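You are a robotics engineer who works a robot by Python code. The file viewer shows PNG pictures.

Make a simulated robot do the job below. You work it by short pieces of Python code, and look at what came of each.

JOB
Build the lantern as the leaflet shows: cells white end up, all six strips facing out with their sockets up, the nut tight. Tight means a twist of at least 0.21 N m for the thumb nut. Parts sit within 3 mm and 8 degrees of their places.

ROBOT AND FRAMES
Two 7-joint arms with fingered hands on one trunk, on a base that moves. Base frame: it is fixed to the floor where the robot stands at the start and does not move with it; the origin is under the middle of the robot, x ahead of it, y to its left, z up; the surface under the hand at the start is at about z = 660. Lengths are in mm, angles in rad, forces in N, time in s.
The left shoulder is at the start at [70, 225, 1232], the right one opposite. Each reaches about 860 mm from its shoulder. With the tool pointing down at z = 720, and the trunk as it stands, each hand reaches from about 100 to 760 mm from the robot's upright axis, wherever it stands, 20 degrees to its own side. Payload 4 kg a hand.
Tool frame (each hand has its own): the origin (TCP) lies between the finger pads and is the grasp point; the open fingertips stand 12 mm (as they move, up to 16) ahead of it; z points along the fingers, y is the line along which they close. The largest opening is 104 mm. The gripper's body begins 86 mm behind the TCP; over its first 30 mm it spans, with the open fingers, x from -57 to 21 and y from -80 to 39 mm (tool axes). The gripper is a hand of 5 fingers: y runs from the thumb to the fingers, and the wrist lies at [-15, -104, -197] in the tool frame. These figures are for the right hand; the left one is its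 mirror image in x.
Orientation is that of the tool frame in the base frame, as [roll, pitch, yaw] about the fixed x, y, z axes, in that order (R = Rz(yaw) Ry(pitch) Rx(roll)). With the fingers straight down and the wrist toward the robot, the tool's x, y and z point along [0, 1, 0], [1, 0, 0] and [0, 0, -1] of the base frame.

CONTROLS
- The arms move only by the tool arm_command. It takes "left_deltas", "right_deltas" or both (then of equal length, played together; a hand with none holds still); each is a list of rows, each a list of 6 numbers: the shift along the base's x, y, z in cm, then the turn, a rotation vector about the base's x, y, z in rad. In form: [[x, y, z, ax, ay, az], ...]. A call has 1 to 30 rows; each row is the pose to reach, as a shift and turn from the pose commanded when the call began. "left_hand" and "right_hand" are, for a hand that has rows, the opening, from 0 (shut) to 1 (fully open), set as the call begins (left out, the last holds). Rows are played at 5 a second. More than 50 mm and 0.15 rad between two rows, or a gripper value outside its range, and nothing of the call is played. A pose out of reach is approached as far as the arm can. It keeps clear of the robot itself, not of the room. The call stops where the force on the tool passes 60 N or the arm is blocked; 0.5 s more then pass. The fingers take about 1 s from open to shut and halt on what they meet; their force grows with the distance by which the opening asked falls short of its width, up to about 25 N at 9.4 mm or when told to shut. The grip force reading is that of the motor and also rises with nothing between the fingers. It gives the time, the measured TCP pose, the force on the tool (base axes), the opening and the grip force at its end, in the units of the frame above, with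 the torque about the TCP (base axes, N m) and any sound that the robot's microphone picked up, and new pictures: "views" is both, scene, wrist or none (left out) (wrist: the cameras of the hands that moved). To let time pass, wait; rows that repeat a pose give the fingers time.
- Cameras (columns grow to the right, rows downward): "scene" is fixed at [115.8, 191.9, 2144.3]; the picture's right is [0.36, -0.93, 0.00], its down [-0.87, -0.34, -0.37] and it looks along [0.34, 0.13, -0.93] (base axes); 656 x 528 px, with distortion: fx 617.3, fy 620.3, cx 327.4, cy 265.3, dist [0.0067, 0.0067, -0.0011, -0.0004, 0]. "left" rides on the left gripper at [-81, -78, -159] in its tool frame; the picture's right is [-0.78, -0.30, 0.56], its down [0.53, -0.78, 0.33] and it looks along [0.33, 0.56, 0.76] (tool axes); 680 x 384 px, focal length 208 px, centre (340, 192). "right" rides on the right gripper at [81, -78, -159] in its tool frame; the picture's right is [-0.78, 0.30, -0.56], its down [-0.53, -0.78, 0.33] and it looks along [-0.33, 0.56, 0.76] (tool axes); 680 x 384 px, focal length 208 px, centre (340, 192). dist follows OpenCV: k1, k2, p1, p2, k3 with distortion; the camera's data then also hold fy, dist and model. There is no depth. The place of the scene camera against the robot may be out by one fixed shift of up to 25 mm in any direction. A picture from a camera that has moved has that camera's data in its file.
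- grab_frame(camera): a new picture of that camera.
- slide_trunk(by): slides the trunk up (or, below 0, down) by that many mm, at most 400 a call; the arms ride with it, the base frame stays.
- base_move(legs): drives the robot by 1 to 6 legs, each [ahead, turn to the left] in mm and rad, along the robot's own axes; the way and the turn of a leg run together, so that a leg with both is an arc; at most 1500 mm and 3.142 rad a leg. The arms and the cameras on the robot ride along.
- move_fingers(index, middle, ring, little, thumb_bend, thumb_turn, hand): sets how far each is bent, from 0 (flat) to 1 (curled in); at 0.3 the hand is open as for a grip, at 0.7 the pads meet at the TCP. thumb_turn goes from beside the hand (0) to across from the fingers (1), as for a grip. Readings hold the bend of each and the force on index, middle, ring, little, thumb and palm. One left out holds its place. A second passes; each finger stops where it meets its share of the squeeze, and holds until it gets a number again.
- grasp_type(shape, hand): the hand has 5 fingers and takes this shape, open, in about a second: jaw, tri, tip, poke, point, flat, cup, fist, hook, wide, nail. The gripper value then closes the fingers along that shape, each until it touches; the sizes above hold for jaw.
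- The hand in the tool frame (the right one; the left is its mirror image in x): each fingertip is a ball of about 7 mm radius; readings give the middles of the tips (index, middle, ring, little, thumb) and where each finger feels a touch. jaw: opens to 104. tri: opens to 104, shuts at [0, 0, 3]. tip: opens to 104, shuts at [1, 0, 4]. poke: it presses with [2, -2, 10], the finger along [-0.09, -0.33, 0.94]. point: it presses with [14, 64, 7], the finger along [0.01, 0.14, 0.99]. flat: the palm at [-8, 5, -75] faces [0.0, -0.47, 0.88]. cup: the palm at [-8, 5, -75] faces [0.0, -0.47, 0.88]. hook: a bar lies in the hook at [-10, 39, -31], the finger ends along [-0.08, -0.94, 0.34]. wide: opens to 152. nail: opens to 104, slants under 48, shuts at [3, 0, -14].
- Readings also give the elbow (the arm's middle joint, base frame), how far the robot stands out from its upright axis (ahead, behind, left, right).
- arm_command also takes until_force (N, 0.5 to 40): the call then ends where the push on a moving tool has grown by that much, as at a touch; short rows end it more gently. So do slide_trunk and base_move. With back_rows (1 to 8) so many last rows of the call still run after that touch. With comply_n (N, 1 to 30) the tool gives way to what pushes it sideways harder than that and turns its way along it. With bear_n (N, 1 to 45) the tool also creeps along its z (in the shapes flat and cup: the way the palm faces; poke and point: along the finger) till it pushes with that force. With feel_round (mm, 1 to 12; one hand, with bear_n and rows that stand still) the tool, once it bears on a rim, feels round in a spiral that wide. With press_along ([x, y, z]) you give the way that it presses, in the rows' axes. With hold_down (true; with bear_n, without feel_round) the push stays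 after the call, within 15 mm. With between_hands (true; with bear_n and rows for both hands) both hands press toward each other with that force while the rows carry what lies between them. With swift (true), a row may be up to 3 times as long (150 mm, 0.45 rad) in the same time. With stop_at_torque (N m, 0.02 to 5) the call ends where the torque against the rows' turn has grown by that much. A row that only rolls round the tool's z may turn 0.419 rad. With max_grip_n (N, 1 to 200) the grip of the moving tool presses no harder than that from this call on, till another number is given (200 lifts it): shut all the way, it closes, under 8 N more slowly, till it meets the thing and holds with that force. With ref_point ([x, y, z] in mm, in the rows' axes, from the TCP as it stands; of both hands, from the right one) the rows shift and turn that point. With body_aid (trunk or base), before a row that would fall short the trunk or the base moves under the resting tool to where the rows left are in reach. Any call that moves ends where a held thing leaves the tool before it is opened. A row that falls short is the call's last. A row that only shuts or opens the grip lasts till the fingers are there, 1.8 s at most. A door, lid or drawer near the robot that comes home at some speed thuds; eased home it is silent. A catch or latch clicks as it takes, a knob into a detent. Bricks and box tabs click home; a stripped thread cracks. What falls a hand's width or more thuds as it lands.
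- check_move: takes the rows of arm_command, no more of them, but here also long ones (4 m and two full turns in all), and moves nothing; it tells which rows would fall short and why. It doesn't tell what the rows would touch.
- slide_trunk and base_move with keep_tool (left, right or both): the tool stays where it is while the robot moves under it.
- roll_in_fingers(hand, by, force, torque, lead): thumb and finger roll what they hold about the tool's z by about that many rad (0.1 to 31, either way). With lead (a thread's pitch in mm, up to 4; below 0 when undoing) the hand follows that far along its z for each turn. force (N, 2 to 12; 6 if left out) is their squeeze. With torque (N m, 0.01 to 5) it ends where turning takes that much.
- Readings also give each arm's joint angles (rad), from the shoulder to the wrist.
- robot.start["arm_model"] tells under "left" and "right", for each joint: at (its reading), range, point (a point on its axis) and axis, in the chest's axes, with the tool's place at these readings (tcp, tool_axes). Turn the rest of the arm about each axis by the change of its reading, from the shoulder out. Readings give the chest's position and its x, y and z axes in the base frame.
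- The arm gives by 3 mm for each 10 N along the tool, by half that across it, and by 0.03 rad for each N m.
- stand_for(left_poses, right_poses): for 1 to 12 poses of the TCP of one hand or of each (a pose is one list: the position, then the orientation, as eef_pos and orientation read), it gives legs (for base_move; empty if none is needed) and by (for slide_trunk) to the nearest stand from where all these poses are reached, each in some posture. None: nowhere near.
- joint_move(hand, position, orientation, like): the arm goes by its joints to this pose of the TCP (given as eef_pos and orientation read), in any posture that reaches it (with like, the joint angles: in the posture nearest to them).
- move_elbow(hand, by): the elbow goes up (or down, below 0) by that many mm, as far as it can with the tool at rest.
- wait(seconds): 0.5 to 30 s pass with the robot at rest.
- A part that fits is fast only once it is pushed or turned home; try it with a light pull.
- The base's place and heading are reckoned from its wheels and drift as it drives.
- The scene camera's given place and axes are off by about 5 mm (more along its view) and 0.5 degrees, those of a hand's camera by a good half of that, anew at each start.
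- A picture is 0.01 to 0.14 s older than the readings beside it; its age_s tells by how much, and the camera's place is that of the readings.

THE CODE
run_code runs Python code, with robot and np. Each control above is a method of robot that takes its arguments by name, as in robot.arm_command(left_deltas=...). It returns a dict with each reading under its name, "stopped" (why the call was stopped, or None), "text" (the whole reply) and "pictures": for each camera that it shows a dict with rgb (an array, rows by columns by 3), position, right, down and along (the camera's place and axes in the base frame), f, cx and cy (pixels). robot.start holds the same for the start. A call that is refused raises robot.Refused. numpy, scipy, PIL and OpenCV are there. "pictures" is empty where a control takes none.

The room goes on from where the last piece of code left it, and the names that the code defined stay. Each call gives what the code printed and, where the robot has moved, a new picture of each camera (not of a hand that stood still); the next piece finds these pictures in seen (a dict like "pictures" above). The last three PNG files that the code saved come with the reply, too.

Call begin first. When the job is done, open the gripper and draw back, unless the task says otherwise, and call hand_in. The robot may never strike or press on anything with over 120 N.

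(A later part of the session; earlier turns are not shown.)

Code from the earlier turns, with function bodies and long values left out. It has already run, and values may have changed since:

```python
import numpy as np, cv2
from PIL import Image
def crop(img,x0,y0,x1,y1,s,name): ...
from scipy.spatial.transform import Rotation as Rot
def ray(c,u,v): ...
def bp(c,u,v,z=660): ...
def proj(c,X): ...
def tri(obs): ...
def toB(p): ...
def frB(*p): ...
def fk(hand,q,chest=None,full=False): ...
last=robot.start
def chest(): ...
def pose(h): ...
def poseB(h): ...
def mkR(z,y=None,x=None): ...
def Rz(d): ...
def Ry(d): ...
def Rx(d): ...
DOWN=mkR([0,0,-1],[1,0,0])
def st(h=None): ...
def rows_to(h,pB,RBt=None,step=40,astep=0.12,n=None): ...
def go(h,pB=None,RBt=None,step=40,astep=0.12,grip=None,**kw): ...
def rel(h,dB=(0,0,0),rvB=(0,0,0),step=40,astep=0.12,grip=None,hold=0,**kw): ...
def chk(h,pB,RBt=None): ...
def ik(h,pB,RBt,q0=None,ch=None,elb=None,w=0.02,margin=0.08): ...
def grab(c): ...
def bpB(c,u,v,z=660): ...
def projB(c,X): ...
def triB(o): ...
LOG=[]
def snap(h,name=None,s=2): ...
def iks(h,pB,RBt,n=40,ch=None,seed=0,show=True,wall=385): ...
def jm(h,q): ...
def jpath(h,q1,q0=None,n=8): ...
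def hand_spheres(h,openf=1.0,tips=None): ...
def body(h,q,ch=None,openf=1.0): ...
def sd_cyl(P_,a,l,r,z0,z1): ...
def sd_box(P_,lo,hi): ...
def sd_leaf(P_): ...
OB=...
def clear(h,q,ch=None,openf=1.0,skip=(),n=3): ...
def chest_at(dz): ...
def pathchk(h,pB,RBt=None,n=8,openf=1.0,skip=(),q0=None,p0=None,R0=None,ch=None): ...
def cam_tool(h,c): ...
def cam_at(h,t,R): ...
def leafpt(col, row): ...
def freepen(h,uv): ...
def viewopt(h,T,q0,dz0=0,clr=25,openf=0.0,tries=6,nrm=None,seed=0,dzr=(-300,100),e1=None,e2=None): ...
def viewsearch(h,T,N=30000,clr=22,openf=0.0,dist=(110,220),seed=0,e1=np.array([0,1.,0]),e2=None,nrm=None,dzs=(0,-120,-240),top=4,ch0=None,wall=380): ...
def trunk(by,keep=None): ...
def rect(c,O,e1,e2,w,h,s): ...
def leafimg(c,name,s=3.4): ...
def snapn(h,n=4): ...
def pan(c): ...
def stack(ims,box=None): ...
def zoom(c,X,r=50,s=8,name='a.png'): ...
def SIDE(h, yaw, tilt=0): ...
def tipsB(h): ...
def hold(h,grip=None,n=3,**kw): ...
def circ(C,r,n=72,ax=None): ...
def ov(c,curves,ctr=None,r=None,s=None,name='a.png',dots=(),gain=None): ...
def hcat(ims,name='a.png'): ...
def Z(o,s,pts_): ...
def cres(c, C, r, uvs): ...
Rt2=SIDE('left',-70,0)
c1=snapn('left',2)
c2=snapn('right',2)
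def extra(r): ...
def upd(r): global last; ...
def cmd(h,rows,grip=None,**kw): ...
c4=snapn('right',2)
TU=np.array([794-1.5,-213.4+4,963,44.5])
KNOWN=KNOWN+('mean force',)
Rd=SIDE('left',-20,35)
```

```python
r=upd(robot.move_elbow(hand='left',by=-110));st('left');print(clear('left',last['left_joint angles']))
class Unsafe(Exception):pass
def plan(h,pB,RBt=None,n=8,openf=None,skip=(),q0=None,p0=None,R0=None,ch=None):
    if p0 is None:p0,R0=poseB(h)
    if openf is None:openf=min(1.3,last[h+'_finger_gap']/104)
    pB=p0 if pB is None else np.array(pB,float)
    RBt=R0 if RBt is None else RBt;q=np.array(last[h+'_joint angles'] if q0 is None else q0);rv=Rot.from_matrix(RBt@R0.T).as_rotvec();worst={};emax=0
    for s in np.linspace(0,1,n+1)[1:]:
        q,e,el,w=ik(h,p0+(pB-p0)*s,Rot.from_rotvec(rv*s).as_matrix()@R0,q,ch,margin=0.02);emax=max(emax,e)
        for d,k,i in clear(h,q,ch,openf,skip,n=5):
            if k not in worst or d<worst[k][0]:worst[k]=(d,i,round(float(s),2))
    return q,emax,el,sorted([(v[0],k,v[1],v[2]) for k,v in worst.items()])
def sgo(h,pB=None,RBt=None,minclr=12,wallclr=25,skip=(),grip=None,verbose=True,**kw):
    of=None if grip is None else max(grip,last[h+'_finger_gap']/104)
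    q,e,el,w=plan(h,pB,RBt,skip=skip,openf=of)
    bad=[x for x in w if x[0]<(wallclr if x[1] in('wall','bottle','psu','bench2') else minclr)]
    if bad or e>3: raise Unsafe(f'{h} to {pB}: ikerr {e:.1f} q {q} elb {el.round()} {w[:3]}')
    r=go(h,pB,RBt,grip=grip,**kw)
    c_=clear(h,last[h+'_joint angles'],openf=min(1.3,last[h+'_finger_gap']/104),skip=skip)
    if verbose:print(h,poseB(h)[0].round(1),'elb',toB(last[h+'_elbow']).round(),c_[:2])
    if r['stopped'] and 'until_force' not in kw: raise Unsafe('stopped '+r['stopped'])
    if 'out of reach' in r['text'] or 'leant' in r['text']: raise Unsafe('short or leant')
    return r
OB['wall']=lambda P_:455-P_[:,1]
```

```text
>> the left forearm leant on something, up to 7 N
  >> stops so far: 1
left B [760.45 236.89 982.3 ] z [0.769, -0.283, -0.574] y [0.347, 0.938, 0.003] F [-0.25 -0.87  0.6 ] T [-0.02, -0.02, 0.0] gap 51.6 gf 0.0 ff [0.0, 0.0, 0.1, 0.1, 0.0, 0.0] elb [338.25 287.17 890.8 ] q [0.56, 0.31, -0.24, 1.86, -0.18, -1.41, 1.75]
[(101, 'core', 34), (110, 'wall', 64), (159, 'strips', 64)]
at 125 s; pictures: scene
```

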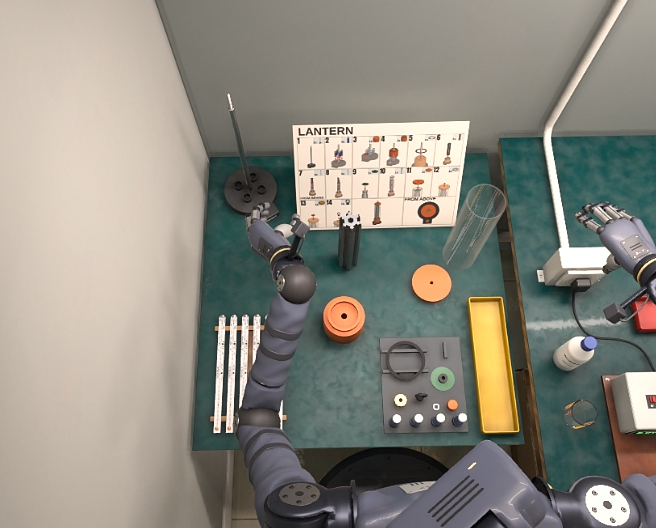

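```python
cT1=snapn('left',2)
for i in range(2):
    r=upd(robot.base_move(legs=[[0,-0.19]],keep_tool='both'));print(r['robot x, y, heading'],toB(r['chest position']));st()
    a,b=clear('left',last['left_joint angles']),clear('right',last['right_joint angles']);print(a,b)
    if r['stopped'] or a[0][0]<50 or b[0][0]<50:break
```

```text
>> stops so far: 1
[89.1, -1.4, 0.196] [  82.68  -33.75 1148.8 ]
left B [761.24 235.92 981.7 ] z [0.771, -0.283, -0.57] y [0.346, 0.938, 0.003] F [0.48 0.12 0.7 ] T [-0.03, -0.01, 0.02] gap 51.6 gf 0.1 ff [0.1, 0.1, 0.0, 0.0, 0.0, 0.0] elb [346.83 294.34 880.3 ] q [0.38, 0.46, 0.0, 2.01, -0.13, -1.46, 1.75]
right B [ 640.77 -372.05 1076.4 ] z [0.422, 0.0, -0.906] y [0.824, 0.417, 0.384] F [-0.41  0.06 -0.6 ] T [-0.01, -0.02, -0.05] gap 103.5 gf 0.1 ff [0.0, 0.0, 0.0, 0.0, 0.0, 0.0] elb [ 225.33 -570.95 1096.3 ] q [1.23, 1.03, -0.91, 1.88, 1.2, -0.96, 0.13]
[(100, 'core', 34), (107, 'wall', 64), (148, 'strips', 64)] [(145, 'psu', 64), (156, 'bottle', 34), (171, 'tube', 6)]
  >> stops so far: 1
[88.9, 1.2, 0.006] [  82.93  -34.18 1147.9 ]
left B [761.12 235.1  981.8 ] z [0.771, -0.289, -0.568] y [0.351, 0.936, 0.0] F [ 0.09 -0.04 -0.4 ] T [-0.0, 0.02, -0.01] gap 51.6 gf 0.1 ff [0.0, 0.0, 0.0, 0.1, 0.0, 0.0] elb [352.07 290.78 873.7 ] q [0.14, 0.55, 0.32, 2.14, -0.06, -1.47, 1.74]
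right B [ 639.09 -376.12 1076.6 ] z [0.419, -0.004, -0.908] y [0.828, 0.413, 0.38] F [ 0.71  0.14 -0.2 ] T [-0.01, 0.04, 0.01] gap 103.5 gf 0.0 ff [0.0, 0.1, 0.0, 0.0, 0.1, 0.0] elb [ 222.93 -553.95 1088.1 ] q [1.31, 0.71, -0.97, 1.71, 1.18, -0.98, 0.04]
[(98, 'core', 34), (110, 'wall', 64), (142, 'strips', 64)] [(136, 'psu', 64), (155, 'bottle', 34), (173, 'tube', 6)]
at 130 s; pictures: scene, right
```

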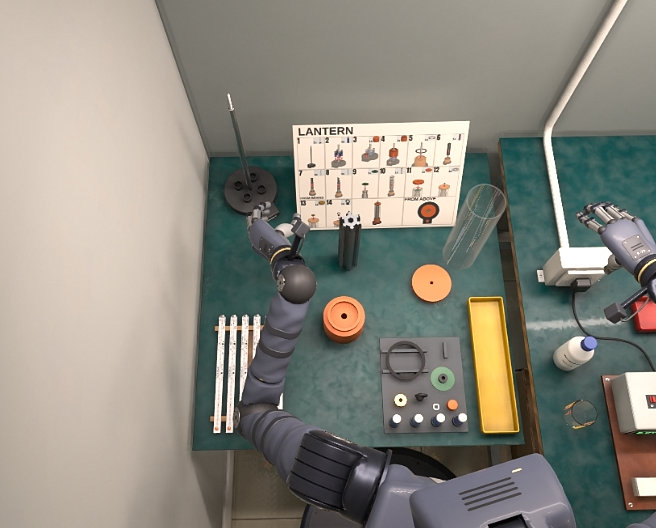

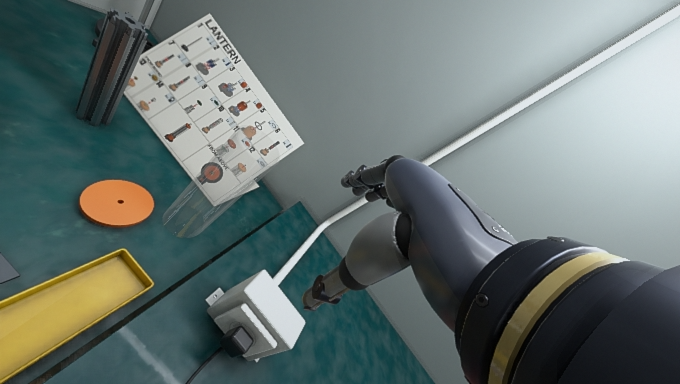

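```python
KNOWN=KNOWN+('stops so far',)
sgo('left',[850,300,900],Rd)
trunk(-90,'both');print(clear('left',last['left_joint angles']),clear('right',last['right_joint angles']))
cb1=snapn('left',2)
sgo('left',[880,310,830],Rd)
cb2=snapn('left',2)
hcat([ov(c,[circ([980,338,685],75)],name=None,s=7,r=55,gain=0.6) for c in (cb1,cb2)])
```

```text
left [849.2 299.8 902. ] elb [368. 292. 883.] [(77, 'wall', 23), (100, 'rod', 6)]
trunk None 1058.4
[(60, 'wall', 23), (91, 'strips', 64), (92, 'rod', 6)] [(93, 'psu', 64), (156, 'bottle', 34), (174, 'tube', 6)]
left [878.9 311.1 827.3] elb [395. 293. 814.] [(64, 'wall', 23), (70, 'rod', 6)]
at 134 s; pictures: scene, left, a.png
```

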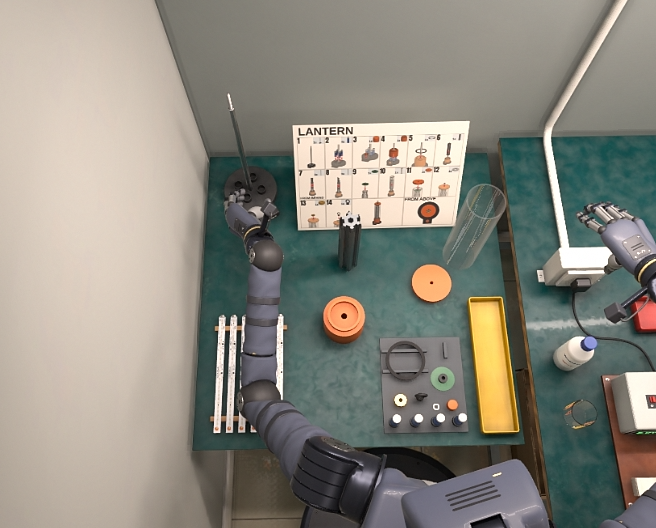

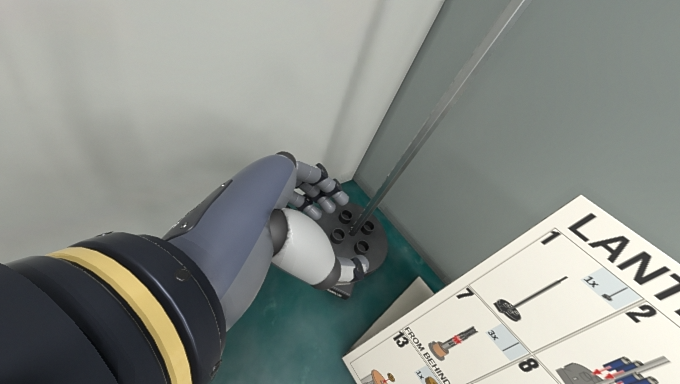

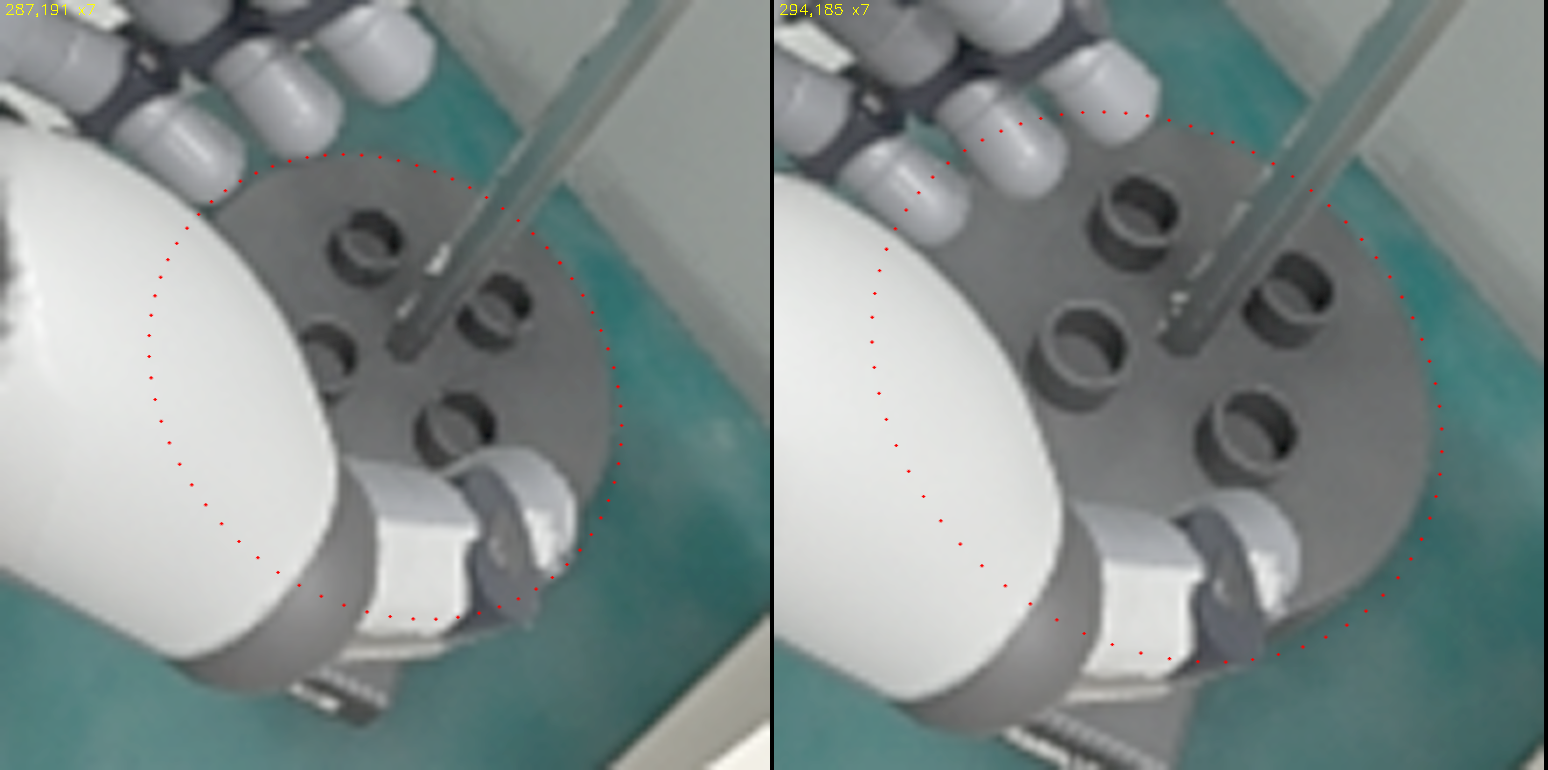

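```python
for z in [675,680,685]:print(z,bpB(cb1,344.9,240.4,z),bpB(cb2,352.4,233.6,z))
print(bpB(cT1,444,66,1095.5))
print([bpB(cb2,294+(x-774)/7,185+y/7,692) for x,y in [(1141,208),(1295,286),(1084,343),(1254,425)]])
RD=np.array([979,339,738.]);zd=Rd[:,2];zh=np.array([zd[0],zd[1],0]);zh/=np.linalg.norm(zh)
G=RD+18*zd
for k in ['rod','base']:OB.pop(k)
OB['base']=lambda P_:sd_cyl(P_,979,339,76,660,695)
q,e,el,w=plan('left',G-60*zd,Rd);print(q,e,el,w[:4])
q,e,el,w=plan('left',G,Rd,q0=q,p0=G-60*zd,R0=Rd);print(q,e,el,w[:4])
G2=G+[-230,-115,0]
q,e,el,w=plan('left',G2,Rd,q0=q,p0=G,R0=Rd,skip=['base']);print(q,e,el,w[:4])
```

```text
675 [993.13 342.72 675.  ] [992.52 341.22 675.  ]
680 [989.87 341.59 680.  ] [989. 340. 680.]
685 [986.61 340.47 685.  ] [985.49 338.77 685.  ]
[ 965.23  330.49 1095.5 ]
[array([995.7 , 372.83, 692.  ]), array([1019.5 ,  334.44,  692.  ]), array([957.14, 348.56, 692.  ]), array([982.  , 310.58, 692.  ])]
[ 0.51  0.63  0.21  1.02 -0.03 -0.68  1.67] 8.97171119423874e-05 [443.2  276.82 839.2 ] [(26, 'wall', 23, 1.0), (35, 'base', 27, 1.0), (70, 'table', 27, 1.0), (81, 'strips', 64, 0.12)]
[ 0.8   0.58  0.14  0.54 -0.22 -0.43  1.74] 0.00022066596461827956 [496.4  237.21 881.05] [(0, 'base', 27, 1.0), (28, 'wall', 23, 0.12), (35, 'table', 27, 1.0), (82, 'back', 6, 1.0)]
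[-0.04  0.27  0.28  1.89 -0.34 -1.    1.85] 0.00041156338499413373 [273.86 234.16 742.62] [(26, 'strips', 64, 0.75), (34, 'table', 64, 0.88), (37, 'leaf', 34, 0.5), (50, 'housing', 44, 1.0)]
at 134 s; pictures: none, as the robot has not moved
```

```python
RD=np.array([987,340,752.]);G=RD+18*zd
OB['base']=lambda P_:sd_cyl(P_,987,340,76,660,695)
sgo('left',G-65*zd,Rd,grip=0.4,step=25)
c1=snapn('left',2)
sgo('left',G,Rd,minclr=5,step=8,until_force=3);st('left')
c2=snapn('left',2)
rodline=np.array([[987,340,z] for z in (682,750,850)])
hcat([ov(c,[rodline],name=None,s=6,r=60,ctr=(350,225),gain=0.7,dots=[tipsB('left')]) for c in (c1,c2)])
```

```text
Traceback (most recent call last):
  File "code55", line 4, in <module>
    sgo('left',G-65*zd,Rd,grip=0.4,step=25)
    ~~~^^^^^^^^^^^^^^^^^^^^^^^^^^^^^^^^^^^^
  File "code51", line 18, in sgo
    if bad or e>3: raise Unsafe(f'{h} to {pB}: ikerr {e:.1f} q {q} elb {el.round()} {w[:3]}')
                   ^^^^^^^^^^^^^^^^^^^^^^^^^^^^^^^^^^^^^^^^^^^^^^^^^^^^^^^^^^^^^^^^^^^^^^^^^^
Unsafe: left to [950.82 353.17 778.96]: ikerr 0.0 q [ 0.54  0.65  0.2   1.03 -0.01 -0.71  1.65] elb [448. 279. 846.] [(23, 'wall', 23, 1.0), (52, 'base', 27, 1.0), (82, 'strips', 64, 0.12)]
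at 134 s; pictures: none, as the robot has not moved
```

```python
hold('left',0.35,3)
sgo('left',G-65*zd,Rd,step=25)
c1=snapn('left',2)
sgo('left',G,Rd,minclr=5,step=8,until_force=3);st('left')
c2=snapn('left',2)
rodline=np.array([[987,340,z] for z in (682,750,850)])
hcat([ov(c,[rodline],name=None,s=6,r=60,ctr=(350,225),gain=0.7,dots=[tipsB('left')]) for c in (c1,c2)])
```

```text
left [951.1 353.3 780.4] elb [445. 277. 847.] [(27, 'wall', 23), (55, 'base', 27)]
left [1000.7  334.2  741.2] elb [504. 232. 894.] [(14, 'base', 27), (46, 'wall', 23)]
left B [1000.75  334.16  741.2 ] z [0.773, -0.28, -0.569] y [0.343, 0.939, 0.004] F [ 0.2 -0.3 -0.4] T [0.01, -0.01, -0.01] gap 37.3 gf 0.1 ff [0.0, 0.0, 0.0, 0.0, 0.0, 0.1] elb [504.18 231.54 894.  ] q [0.86, 0.58, 0.14, 0.49, -0.23, -0.42, 1.72]
at 140 s; pictures: scene, left, a.png
```

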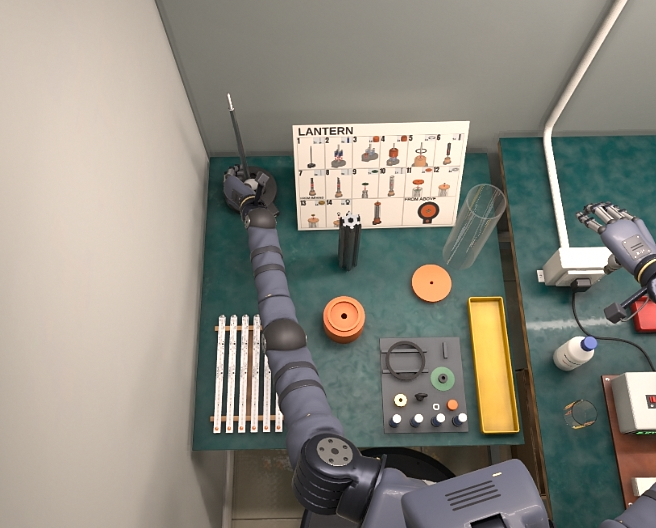

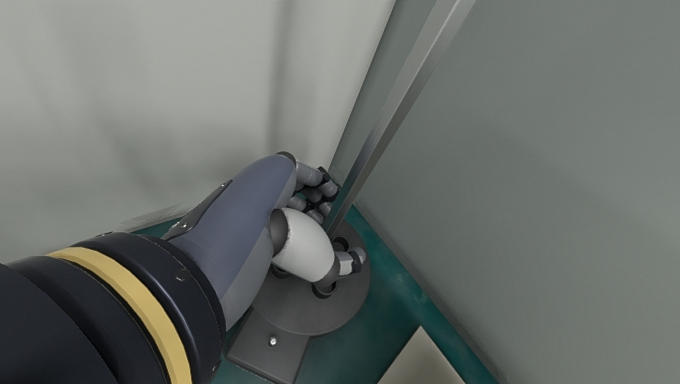

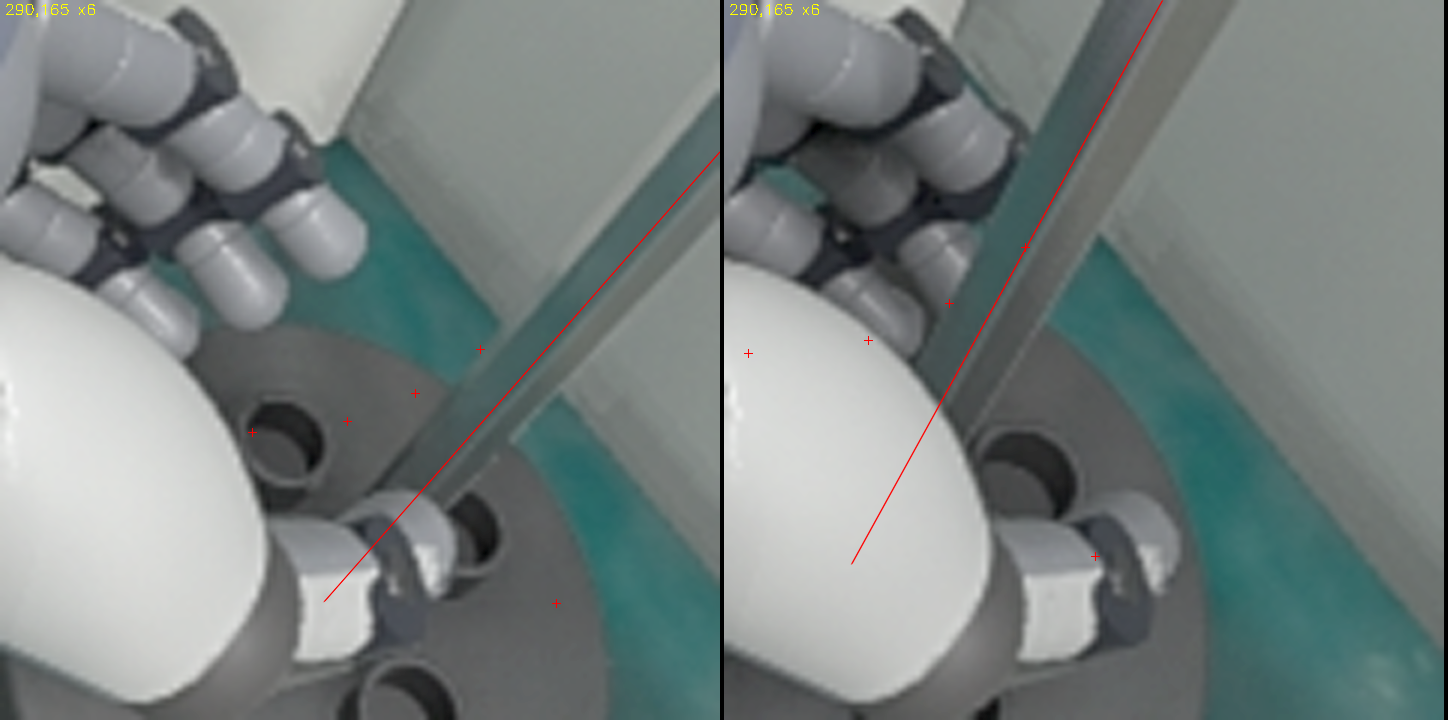

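```python
hold('left',0.0,4,max_grip_n=200);st('left');print(last['left_fingertips'],last.get('left_touch'))
s0=grab('scene')
for i in range(3):
    r=rel('left',[-9,0,0],step=3,hold=1);st('left')
    if np.linalg.norm(last['left_ft_force'])>22 or r['stopped']:break
s1=grab('scene');hcat([zoom(s,(250,160),75,4,None) for s in (s0,s1)])
```

```text
left B [1002.42  334.01  741.1 ] z [0.771, -0.279, -0.572] y [0.341, 0.94, 0.001] F [1.28 0.23 1.3 ] T [0.13, 0.0, 0.01] gap 0.1 gf 25.9 ff [2.1, 0.1, 3.6, 0.0, 4.5, 0.1] elb [504.75 232.93 894.6 ] q [0.86, 0.58, 0.14, 0.49, -0.24, -0.42, 1.72]
[[-6.1, 2.2, 4.5], [10.6, 1.0, 3.0], [27.7, 11.3, 0.3], [42.5, 1.4, -12.0], [1.2, -3.3, 0.8]] [[-5.8, 5.7, -22.0], None, [28.6, 5.5, 0.2], None, [0.4, -6.3, -19.2]]
left B [995.93 333.22 740.  ] z [0.767, -0.284, -0.576] y [0.344, 0.939, -0.005] F [12.06 -0.65  0.4 ] T [0.1, 0.05, -0.1] gap 0.1 gf 25.2 ff [8.2, 0.1, 5.3, 0.1, 6.4, 0.0] elb [492.43 234.01 884.3 ] q [0.8, 0.58, 0.15, 0.58, -0.18, -0.47, 1.69]
left B [987.75 332.27 741.  ] z [0.769, -0.282, -0.574] y [0.343, 0.939, -0.003] F [12.96 -0.04  0.3 ] T [0.1, 0.0, -0.11] gap 0.1 gf 25.4 ff [9.6, 0.1, 5.6, 0.0, 5.0, 0.1] elb [485.69 239.7  869.1 ] q [0.74, 0.58, 0.17, 0.68, -0.16, -0.51, 1.68]
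left B [978.55 331.73 741.5 ] z [0.772, -0.281, -0.57] y [0.341, 0.94, -0.001] F [14.46 -0.88  0.3 ] T [0.08, 0.03, -0.09] gap 0.1 gf 25.0 ff [10.4, 9.7, 4.5, 0.0, 6.8, 0.0] elb [473.25 248.62 853.9 ] q [0.67, 0.59, 0.15, 0.78, -0.14, -0.56, 1.72]
at 145 s; pictures: scene, left, a.png
```

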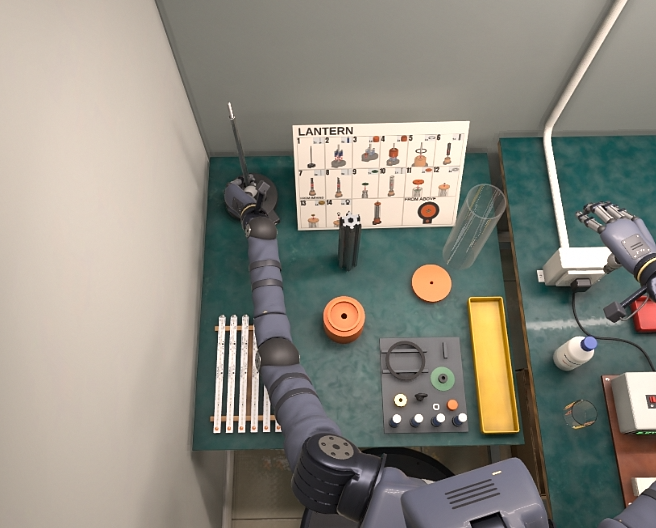

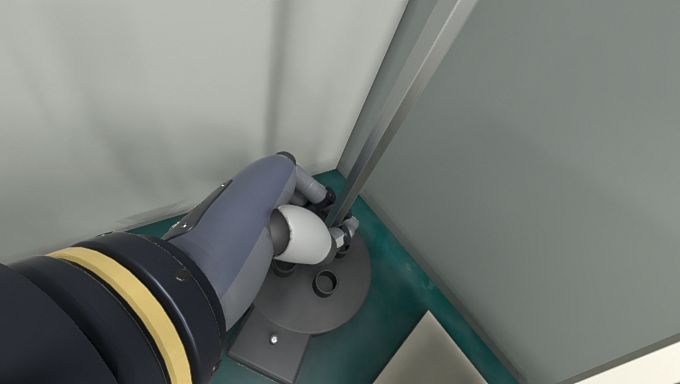

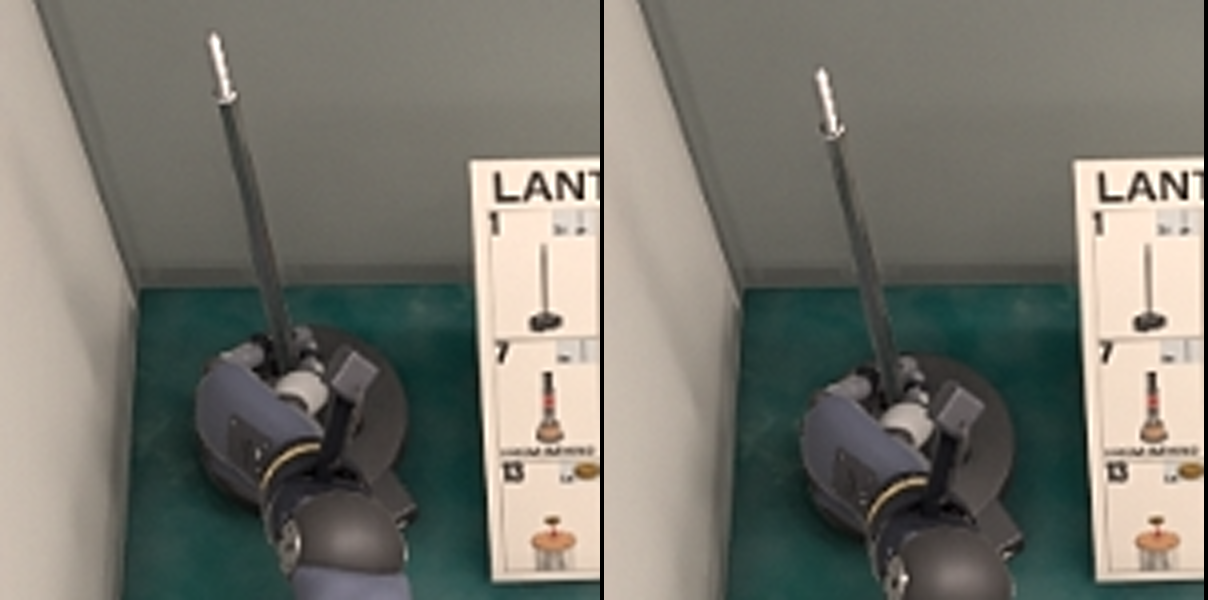

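```python
def srel(h,d,skip=(),minclr=10,**kw):
    p,R=poseB(h);q,e,el,w=plan(h,p+np.array(d),R,skip=skip,n=4)
    bad=[x for x in w if x[0]<(22 if x[1] in('wall','bottle','psu','bench2') else minclr)]
    if bad or e>3: raise Unsafe(f'{h} ikerr {e:.1f} elb {el.round()} {w[:3]}')
    r=rel(h,d,**kw)
    if (r['stopped'] and 'until_force' not in kw) or 'out of reach' in r['text'] or 'leant' in r['text']: raise Unsafe('stopped/short')
    return r
for i in range(4):
    srel('left',[-41,0,0],step=4,skip=['base']);st('left')
    if np.linalg.norm(last['left_ft_force'])>22 or last['left_finger_gap']>6:break
    if i==1: trunk(60,'both');print(clear('left',last['left_joint angles'],openf=0,skip=['base']))
```

```text
left B [938.49 330.07 740.4 ] z [0.771, -0.278, -0.573] y [0.339, 0.941, -0.001] F [14.3  -1.25  2.5 ] T [0.06, 0.15, -0.04] gap 0.1 gf 25.2 ff [12.4, 0.0, 4.0, 0.0, 32.9, 0.0] elb [433.93 265.8  821.3 ] q [0.47, 0.59, 0.22, 1.07, -0.09, -0.69, 1.73]
left B [897.15 333.16 743.3 ] z [0.769, -0.282, -0.574] y [0.342, 0.94, -0.003] F [15.13 -0.29  2.1 ] T [0.08, 0.13, -0.05] gap 0.1 gf 24.6 ff [13.3, 0.1, 3.2, 0.0, 30.7, 0.0] elb [391.39 287.23 804.8 ] q [0.29, 0.59, 0.27, 1.3, -0.06, -0.77, 1.76]
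trunk None 1118.5
[(51, 'table', 27), (53, 'wall', 41), (110, 'leaf', 34)]
left B [856.39 333.2  742.2 ] z [0.772, -0.278, -0.572] y [0.339, 0.941, -0.001] F [15.1   0.16  2.3 ] T [0.04, 0.19, -0.03] gap 0.1 gf 24.8 ff [12.6, 0.0, 3.6, 0.0, 30.6, 0.0] elb [350.73 281.49 837.  ] q [0.14, 0.51, 0.33, 1.33, -0.14, -0.66, 1.82]
left B [817.1  333.38 744.  ] z [0.772, -0.278, -0.572] y [0.339, 0.941, -0.001] F [13.05  1.22  2.  ] T [0.04, 0.19, -0.04] gap 0.1 gf 25.2 ff [11.4, 0.0, 3.3, 0.1, 2.6, 0.0] elb [307.39 286.8  828.3 ] q [0.0, 0.48, 0.39, 1.5, -0.13, -0.7, 1.82]
at 157 s; pictures: scene, left
```

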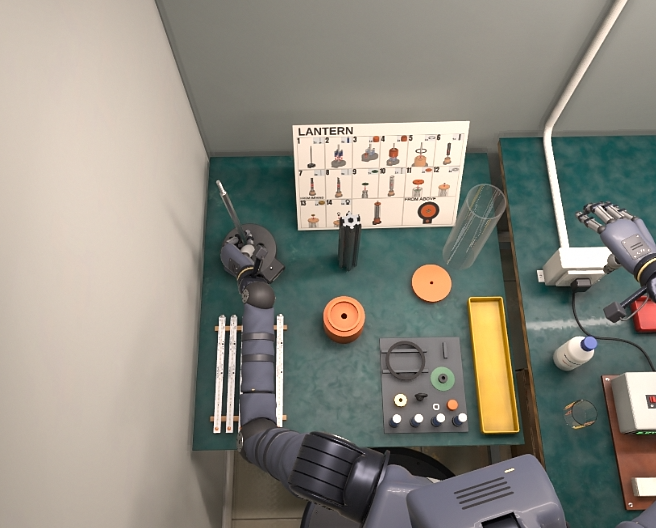

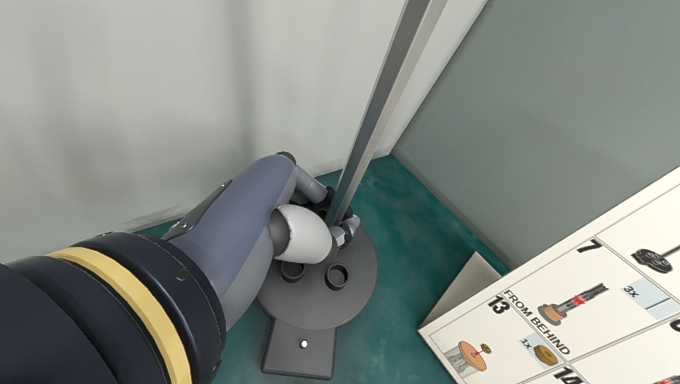

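```python
for i in range(8):
    rel('left',[1.5,0,0],hold=1);F=toB(last['left_ft_force']);c=snap('left');print(poseB('left')[0],F)
    if F[0]<2:break
st('left')
```

```text
[816.17 333.23 741.4 ] [11.78  0.23  0.6 ]
[817.72 332.8  739.7 ] [11.91 -1.55  0.2 ]
[818.61 332.87 738.8 ] [ 9.38 -1.92 -1.8 ]
[819.37 332.34 738.8 ] [ 8.93 -2.49 -2.2 ]
[819.87 332.24 738.6 ] [ 5.43 -2.56 -2.6 ]
[820.41 332.24 740.8 ] [ 2.1  -3.57 -3.6 ]
[820.41 332.24 740.8 ] [ 2.09 -4.11 -3.8 ]
[820.76 332.31 740.9 ] [-0.42 -4.69 -3.6 ]
left B [820.76 332.31 740.9 ] z [0.769, -0.279, -0.576] y [0.338, 0.941, -0.004] F [-0.42 -4.69 -3.6 ] T [0.07, -0.03, 0.09] gap 0.1 gf 25.3 ff [7.3, 0.0, 2.5, 0.0, 8.5, 0.1] elb [313.85 288.58 830.3 ] q [0.02, 0.48, 0.37, 1.47, -0.14, -0.7, 1.84]
at 162 s; pictures: scene, left
```

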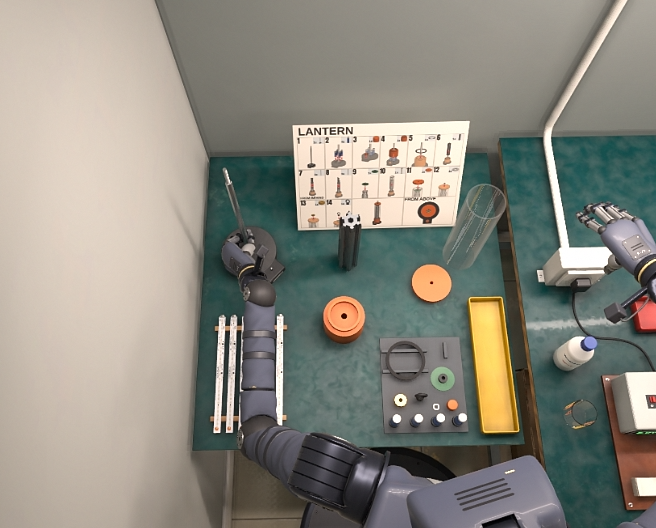

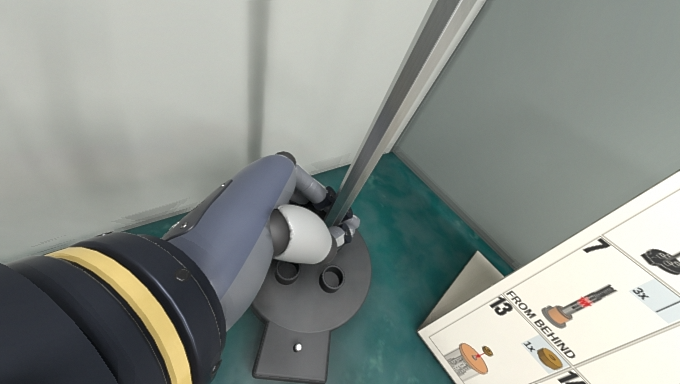

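```python
rel('left',[0,-1.5,-1.5],hold=1);hold('left',0.4,4);st('left')
OB['base']=lambda P_:sd_cyl(P_,808,337,76,660,695)
p,_=poseB('left');sgo('left',p-60*zd,Rd,step=15,minclr=5)
OB['rod']=lambda P_:sd_cyl(P_,808,337,6,660,1096)
trunk(100,'right');
sgo('left',[730,290,930],Rd)
for i in range(2):
    r=upd(robot.base_move(legs=[[0,0.193]],keep_tool='both'));print(r['robot x, y, heading'],toB(r['chest position']))
    a,b=clear('left',last['left_joint angles']),clear('right',last['right_joint angles']);print(a,b,toB(last['left_elbow']))
    if r['stopped'] or toB(last['left_elbow'])[1]>350 or b[0][0]<50:break
st()
```

```text
left B [821.34 332.39 739.7 ] z [0.771, -0.278, -0.574] y [0.337, 0.941, -0.004] F [-0.18 -1.22  0.1 ] T [0.01, -0.0, 0.01] gap 41.0 gf 0.2 ff [0.0, 0.0, 0.0, 0.0, 0.1, 0.1] elb [320.02 287.55 831.  ] q [0.02, 0.49, 0.37, 1.46, -0.14, -0.7, 1.84]
left [775.1 349.6 774.6] elb [274. 319. 840.] [(29, 'wall', 23), (47, 'base', 27)]
trunk None 1217.8
left [729.1 288.8 929.8] elb [248. 300. 925.] [(55, 'rod', 6), (90, 'wall', 23)]
[87.3, -2.2, 0.193] [  81.71  -33.46 1217.7 ]
[(38, 'rod', 6), (74, 'wall', 23), (133, 'core', 34)] [(153, 'bottle', 34), (174, 'tube', 6), (186, 'psu', 64)] [251.95 295.59 915.1 ]
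[88.4, 2.5, 0.382] [  81.81  -33.5  1217.8 ]
[(37, 'rod', 6), (75, 'wall', 23), (132, 'core', 34)] [(153, 'bottle', 34), (175, 'tube', 6), (222, 'jbox', 34)] [248.2  283.08 916.6 ]
left B [730.51 284.71 929.2 ] z [0.767, -0.277, -0.579] y [0.344, 0.939, 0.007] F [-0.14 -0.59 -0.9 ] T [0.02, -0.01, 0.01] gap 41.0 gf 0.1 ff [0.1, 0.0, 0.1, 0.0, 0.0, 0.0] elb [248.2  283.08 916.6 ] q [0.24, 0.29, -0.08, 1.8, -0.23, -1.06, 1.74]
right B [ 636.48 -377.21 1076.5 ] z [0.42, -0.003, -0.908] y [0.829, 0.409, 0.382] F [-0.07  0.35  0.  ] T [-0.03, -0.01, 0.0] gap 103.5 gf 0.1 ff [0.0, 0.0, 0.0, 0.0, 0.0, 0.0] elb [ 202.15 -587.03 1191.3 ] q [0.9, 1.44, -0.85, 2.05, 1.11, -0.67, 0.28]
at 175 s; pictures: scene, right, left
```

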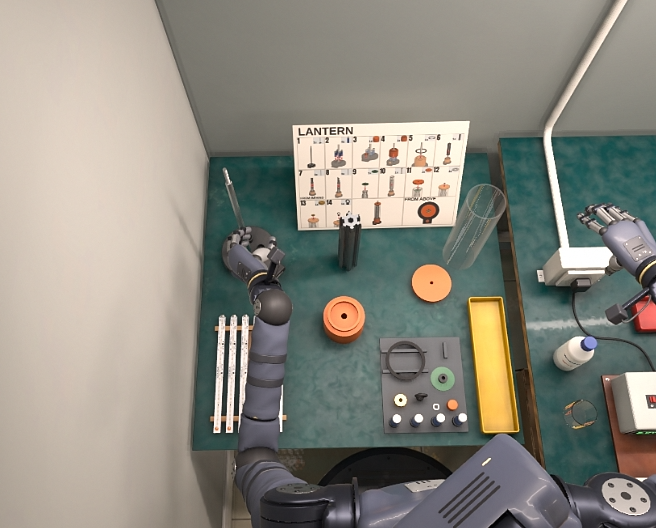

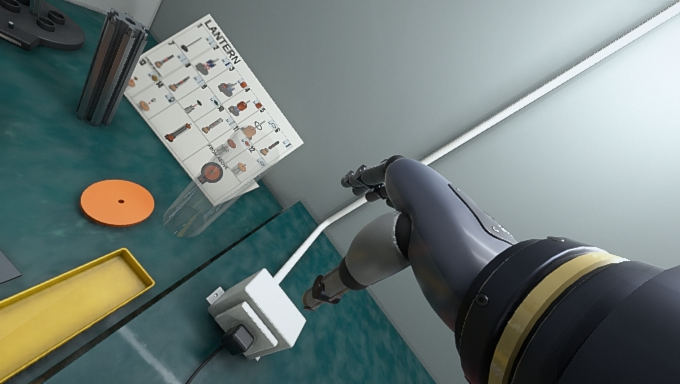

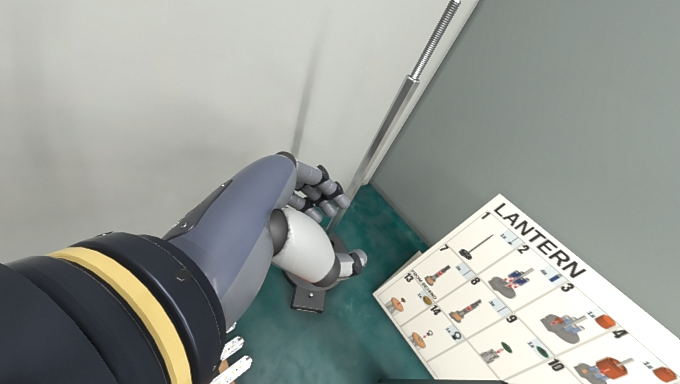

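```python
CAL0=len(LOG)
sgo('right',[600,-260,1000],Rz(15)@DOWN,grip=0.1)
VR=[]
for p,yaw,pit,rol in [([560,-180,880],0,0,0),([480,-190,800],-15,0,0),([470,-150,790],20,0,0),([520,-100,800],50,0,0),([600,-60,800],30,-15,0),([650,-40,800],5,0,10),([640,-90,830],-20,-20,0),([600,-120,900],10,-35,0),([560,0,860],60,-10,15),([500,20,800],25,10,0),([470,-60,830],-10,15,-10)]:
    R=Rz(yaw)@Ry(pit)@Rx(rol)@DOWN
    try:
        sgo('right',p,R,minclr=25,verbose=False);upd(robot.wait(seconds=0.5));VR.append(snapn('right',3));print(p,'ok',toB(last['right_elbow']).round())
    except Unsafe as e:print('skip',e)
ims=[c['rgb'] for c in VR];ims+=[ims[0]*0]*(12-len(ims))
Image.fromarray(np.vstack([np.hstack(ims[i*3:i*3+3]) for i in range(4)])).resize((1530,1152)).save('a.png')
```

```text
right [ 601.  -260.2 1000.6] elb [ 311. -534. 1125.] [(126, 'tube', 9), (162, 'bottle', 34)]
[560, -180, 880] ok [ 331. -480. 1045.]
[480, -190, 800] ok [ 275. -468. 1001.]
[470, -150, 790] ok [ 287. -497. 1028.]
[520, -100, 800] ok [ 350. -470. 1060.]
[600, -60, 800] ok [ 337. -421. 1002.]
[650, -40, 800] ok [ 378. -356.  999.]
[640, -90, 830] ok [ 357. -336.  971.]
[600, -120, 900] ok [ 318. -463. 1022.]
[560, 0, 860] ok [ 465. -356. 1240.]
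[500, 20, 800] ok [ 455. -319. 1103.]
[470, -60, 830] ok [ 451. -334. 1103.]
at 200 s; pictures: scene, right, a.png
```

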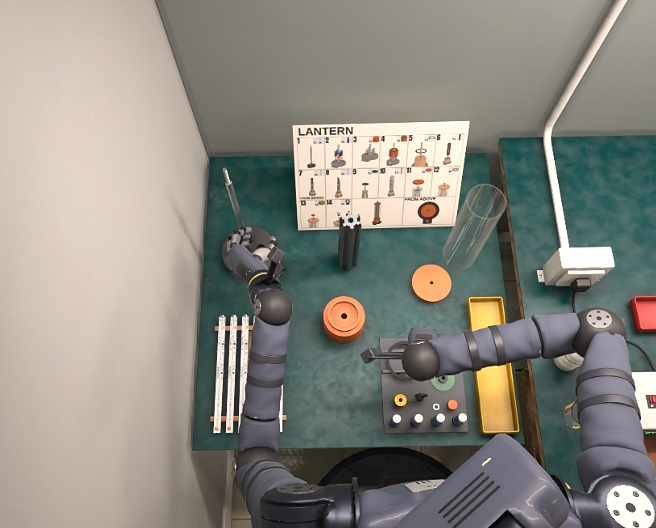

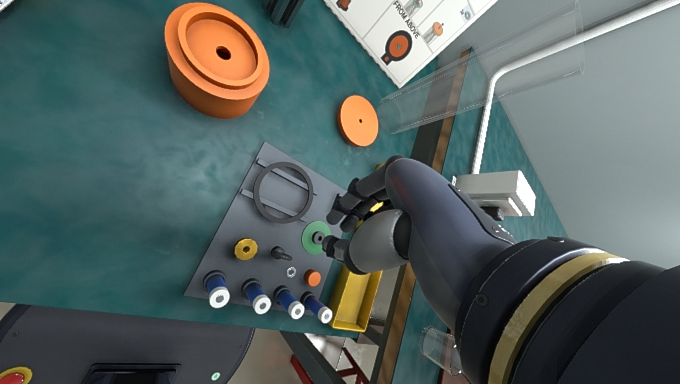

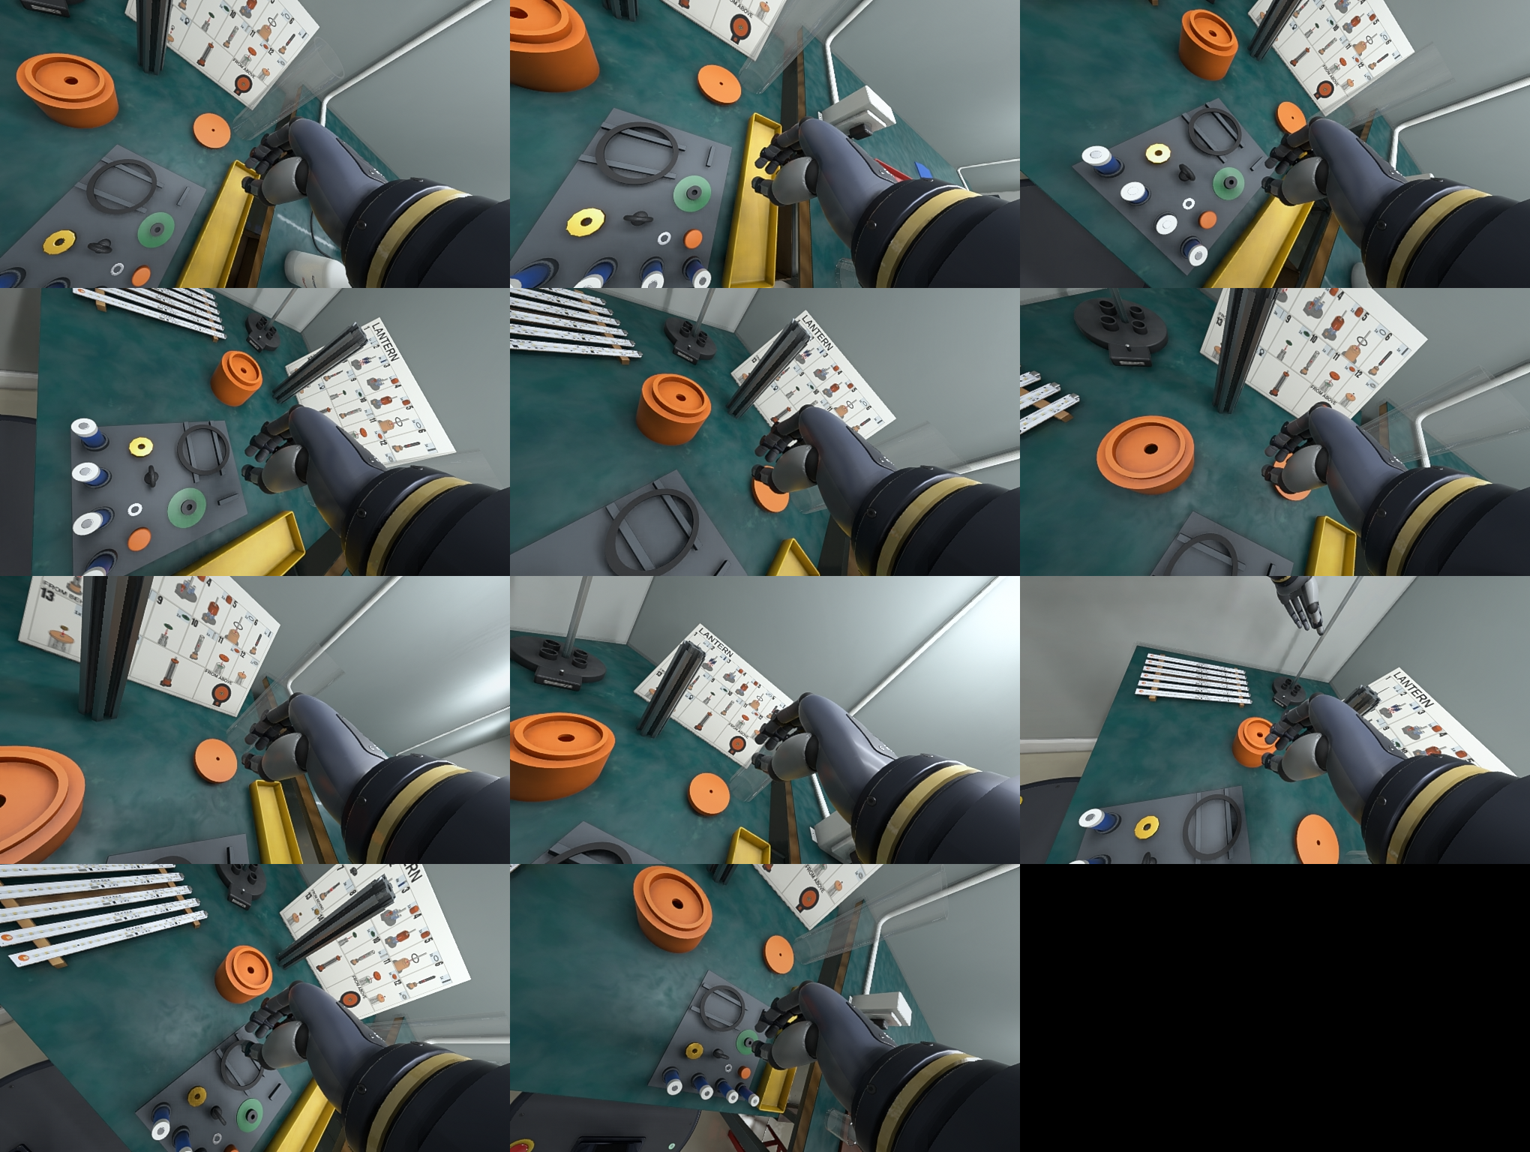

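```python
sgo('right',[560,-250,950],Rz(15)@DOWN)
VL=[]
sgo('left',[660,250,900],SIDE('left',-40,50),grip=0.1)
for p,yaw,pit,rol in [([600,230,860],-20,-10,0),([560,170,820],-10,0,0),([620,130,820],15,-15,0),([560,90,800],-25,-10,0),([500,70,800],0,0,0),([520,140,800],30,-10,10),([560,260,780],50,0,0),([520,310,770],20,0,0),([620,290,790],40,-10,0),([660,200,860],0,-30,0),([640,130,900],-30,-25,0)]:
    R=Rz(yaw)@Ry(pit)@Rx(rol)@DOWN
    try:
        if toB(last['left_elbow'])[1]>330: upd(robot.move_elbow(hand='left',by=-40))
        sgo('left',p,R,minclr=25,wallclr=35,verbose=False);upd(robot.wait(seconds=0.5));VL.append(snapn('left',3));print(p,'ok',toB(last['left_elbow']).round())
    except Unsafe as e:print('skip',e)
ims=[c['rgb'] for c in VL];ims+=[ims[0]*0]*(12-len(ims))
Image.fromarray(np.vstack([np.hstack(ims[i*3:i*3+3]) for i in range(4)])).resize((1530,1152)).save('a.png')
```

```text
right [ 563.4 -252.2  953.2] elb [ 302. -551. 1207.] [(130, 'bottle', 27), (147, 'tube', 16)]
left [660.1 251.6 898.5] elb [210. 349. 932.] [(52, 'wall', 64), (130, 'rod', 2)]
skip left to [600, 230, 860]: ikerr 0.0 q [ 0.08  0.74 -0.21  1.98  0.69 -1.    0.11] elb [195. 409. 975.] [(-9, 'wall', 64, 1.0), (134, 'rod', 2, 0.12), (140, 'housing', 6, 1.0)]
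[560, 170, 820] ok [198. 350. 934.]
[620, 130, 820] ok [208. 242. 897.]
[560, 90, 800] ok [199. 357. 933.]
[500, 70, 800] ok [147. 235. 892.]
[520, 140, 800] ok [172. 240. 894.]
[560, 260, 780] ok [194. 273. 903.]
skip left to [520, 310, 770]: ikerr 0.0 q [-0.2   0.59 -0.08  2.01  0.15 -1.19  0.72] elb [119. 374. 944.] [(26, 'wall', 64, 1.0), (80, 'strips', 13, 1.0), (98, 'table', 13, 1.0)]
[620, 290, 790] ok [215. 297. 913.]
[660, 200, 860] ok [200. 362. 940.]
skip left to [640, 130, 900]: ikerr 0.0 q [ 0.25  0.69 -0.44  1.97  0.64 -0.74  0.13] elb [237. 396. 972.] [(4, 'wall', 64, 1.0), (99, 'core', 12, 1.0), (126, 'housing', 34, 0.12)]
at 224 s; pictures: scene, right, left, a.png
```

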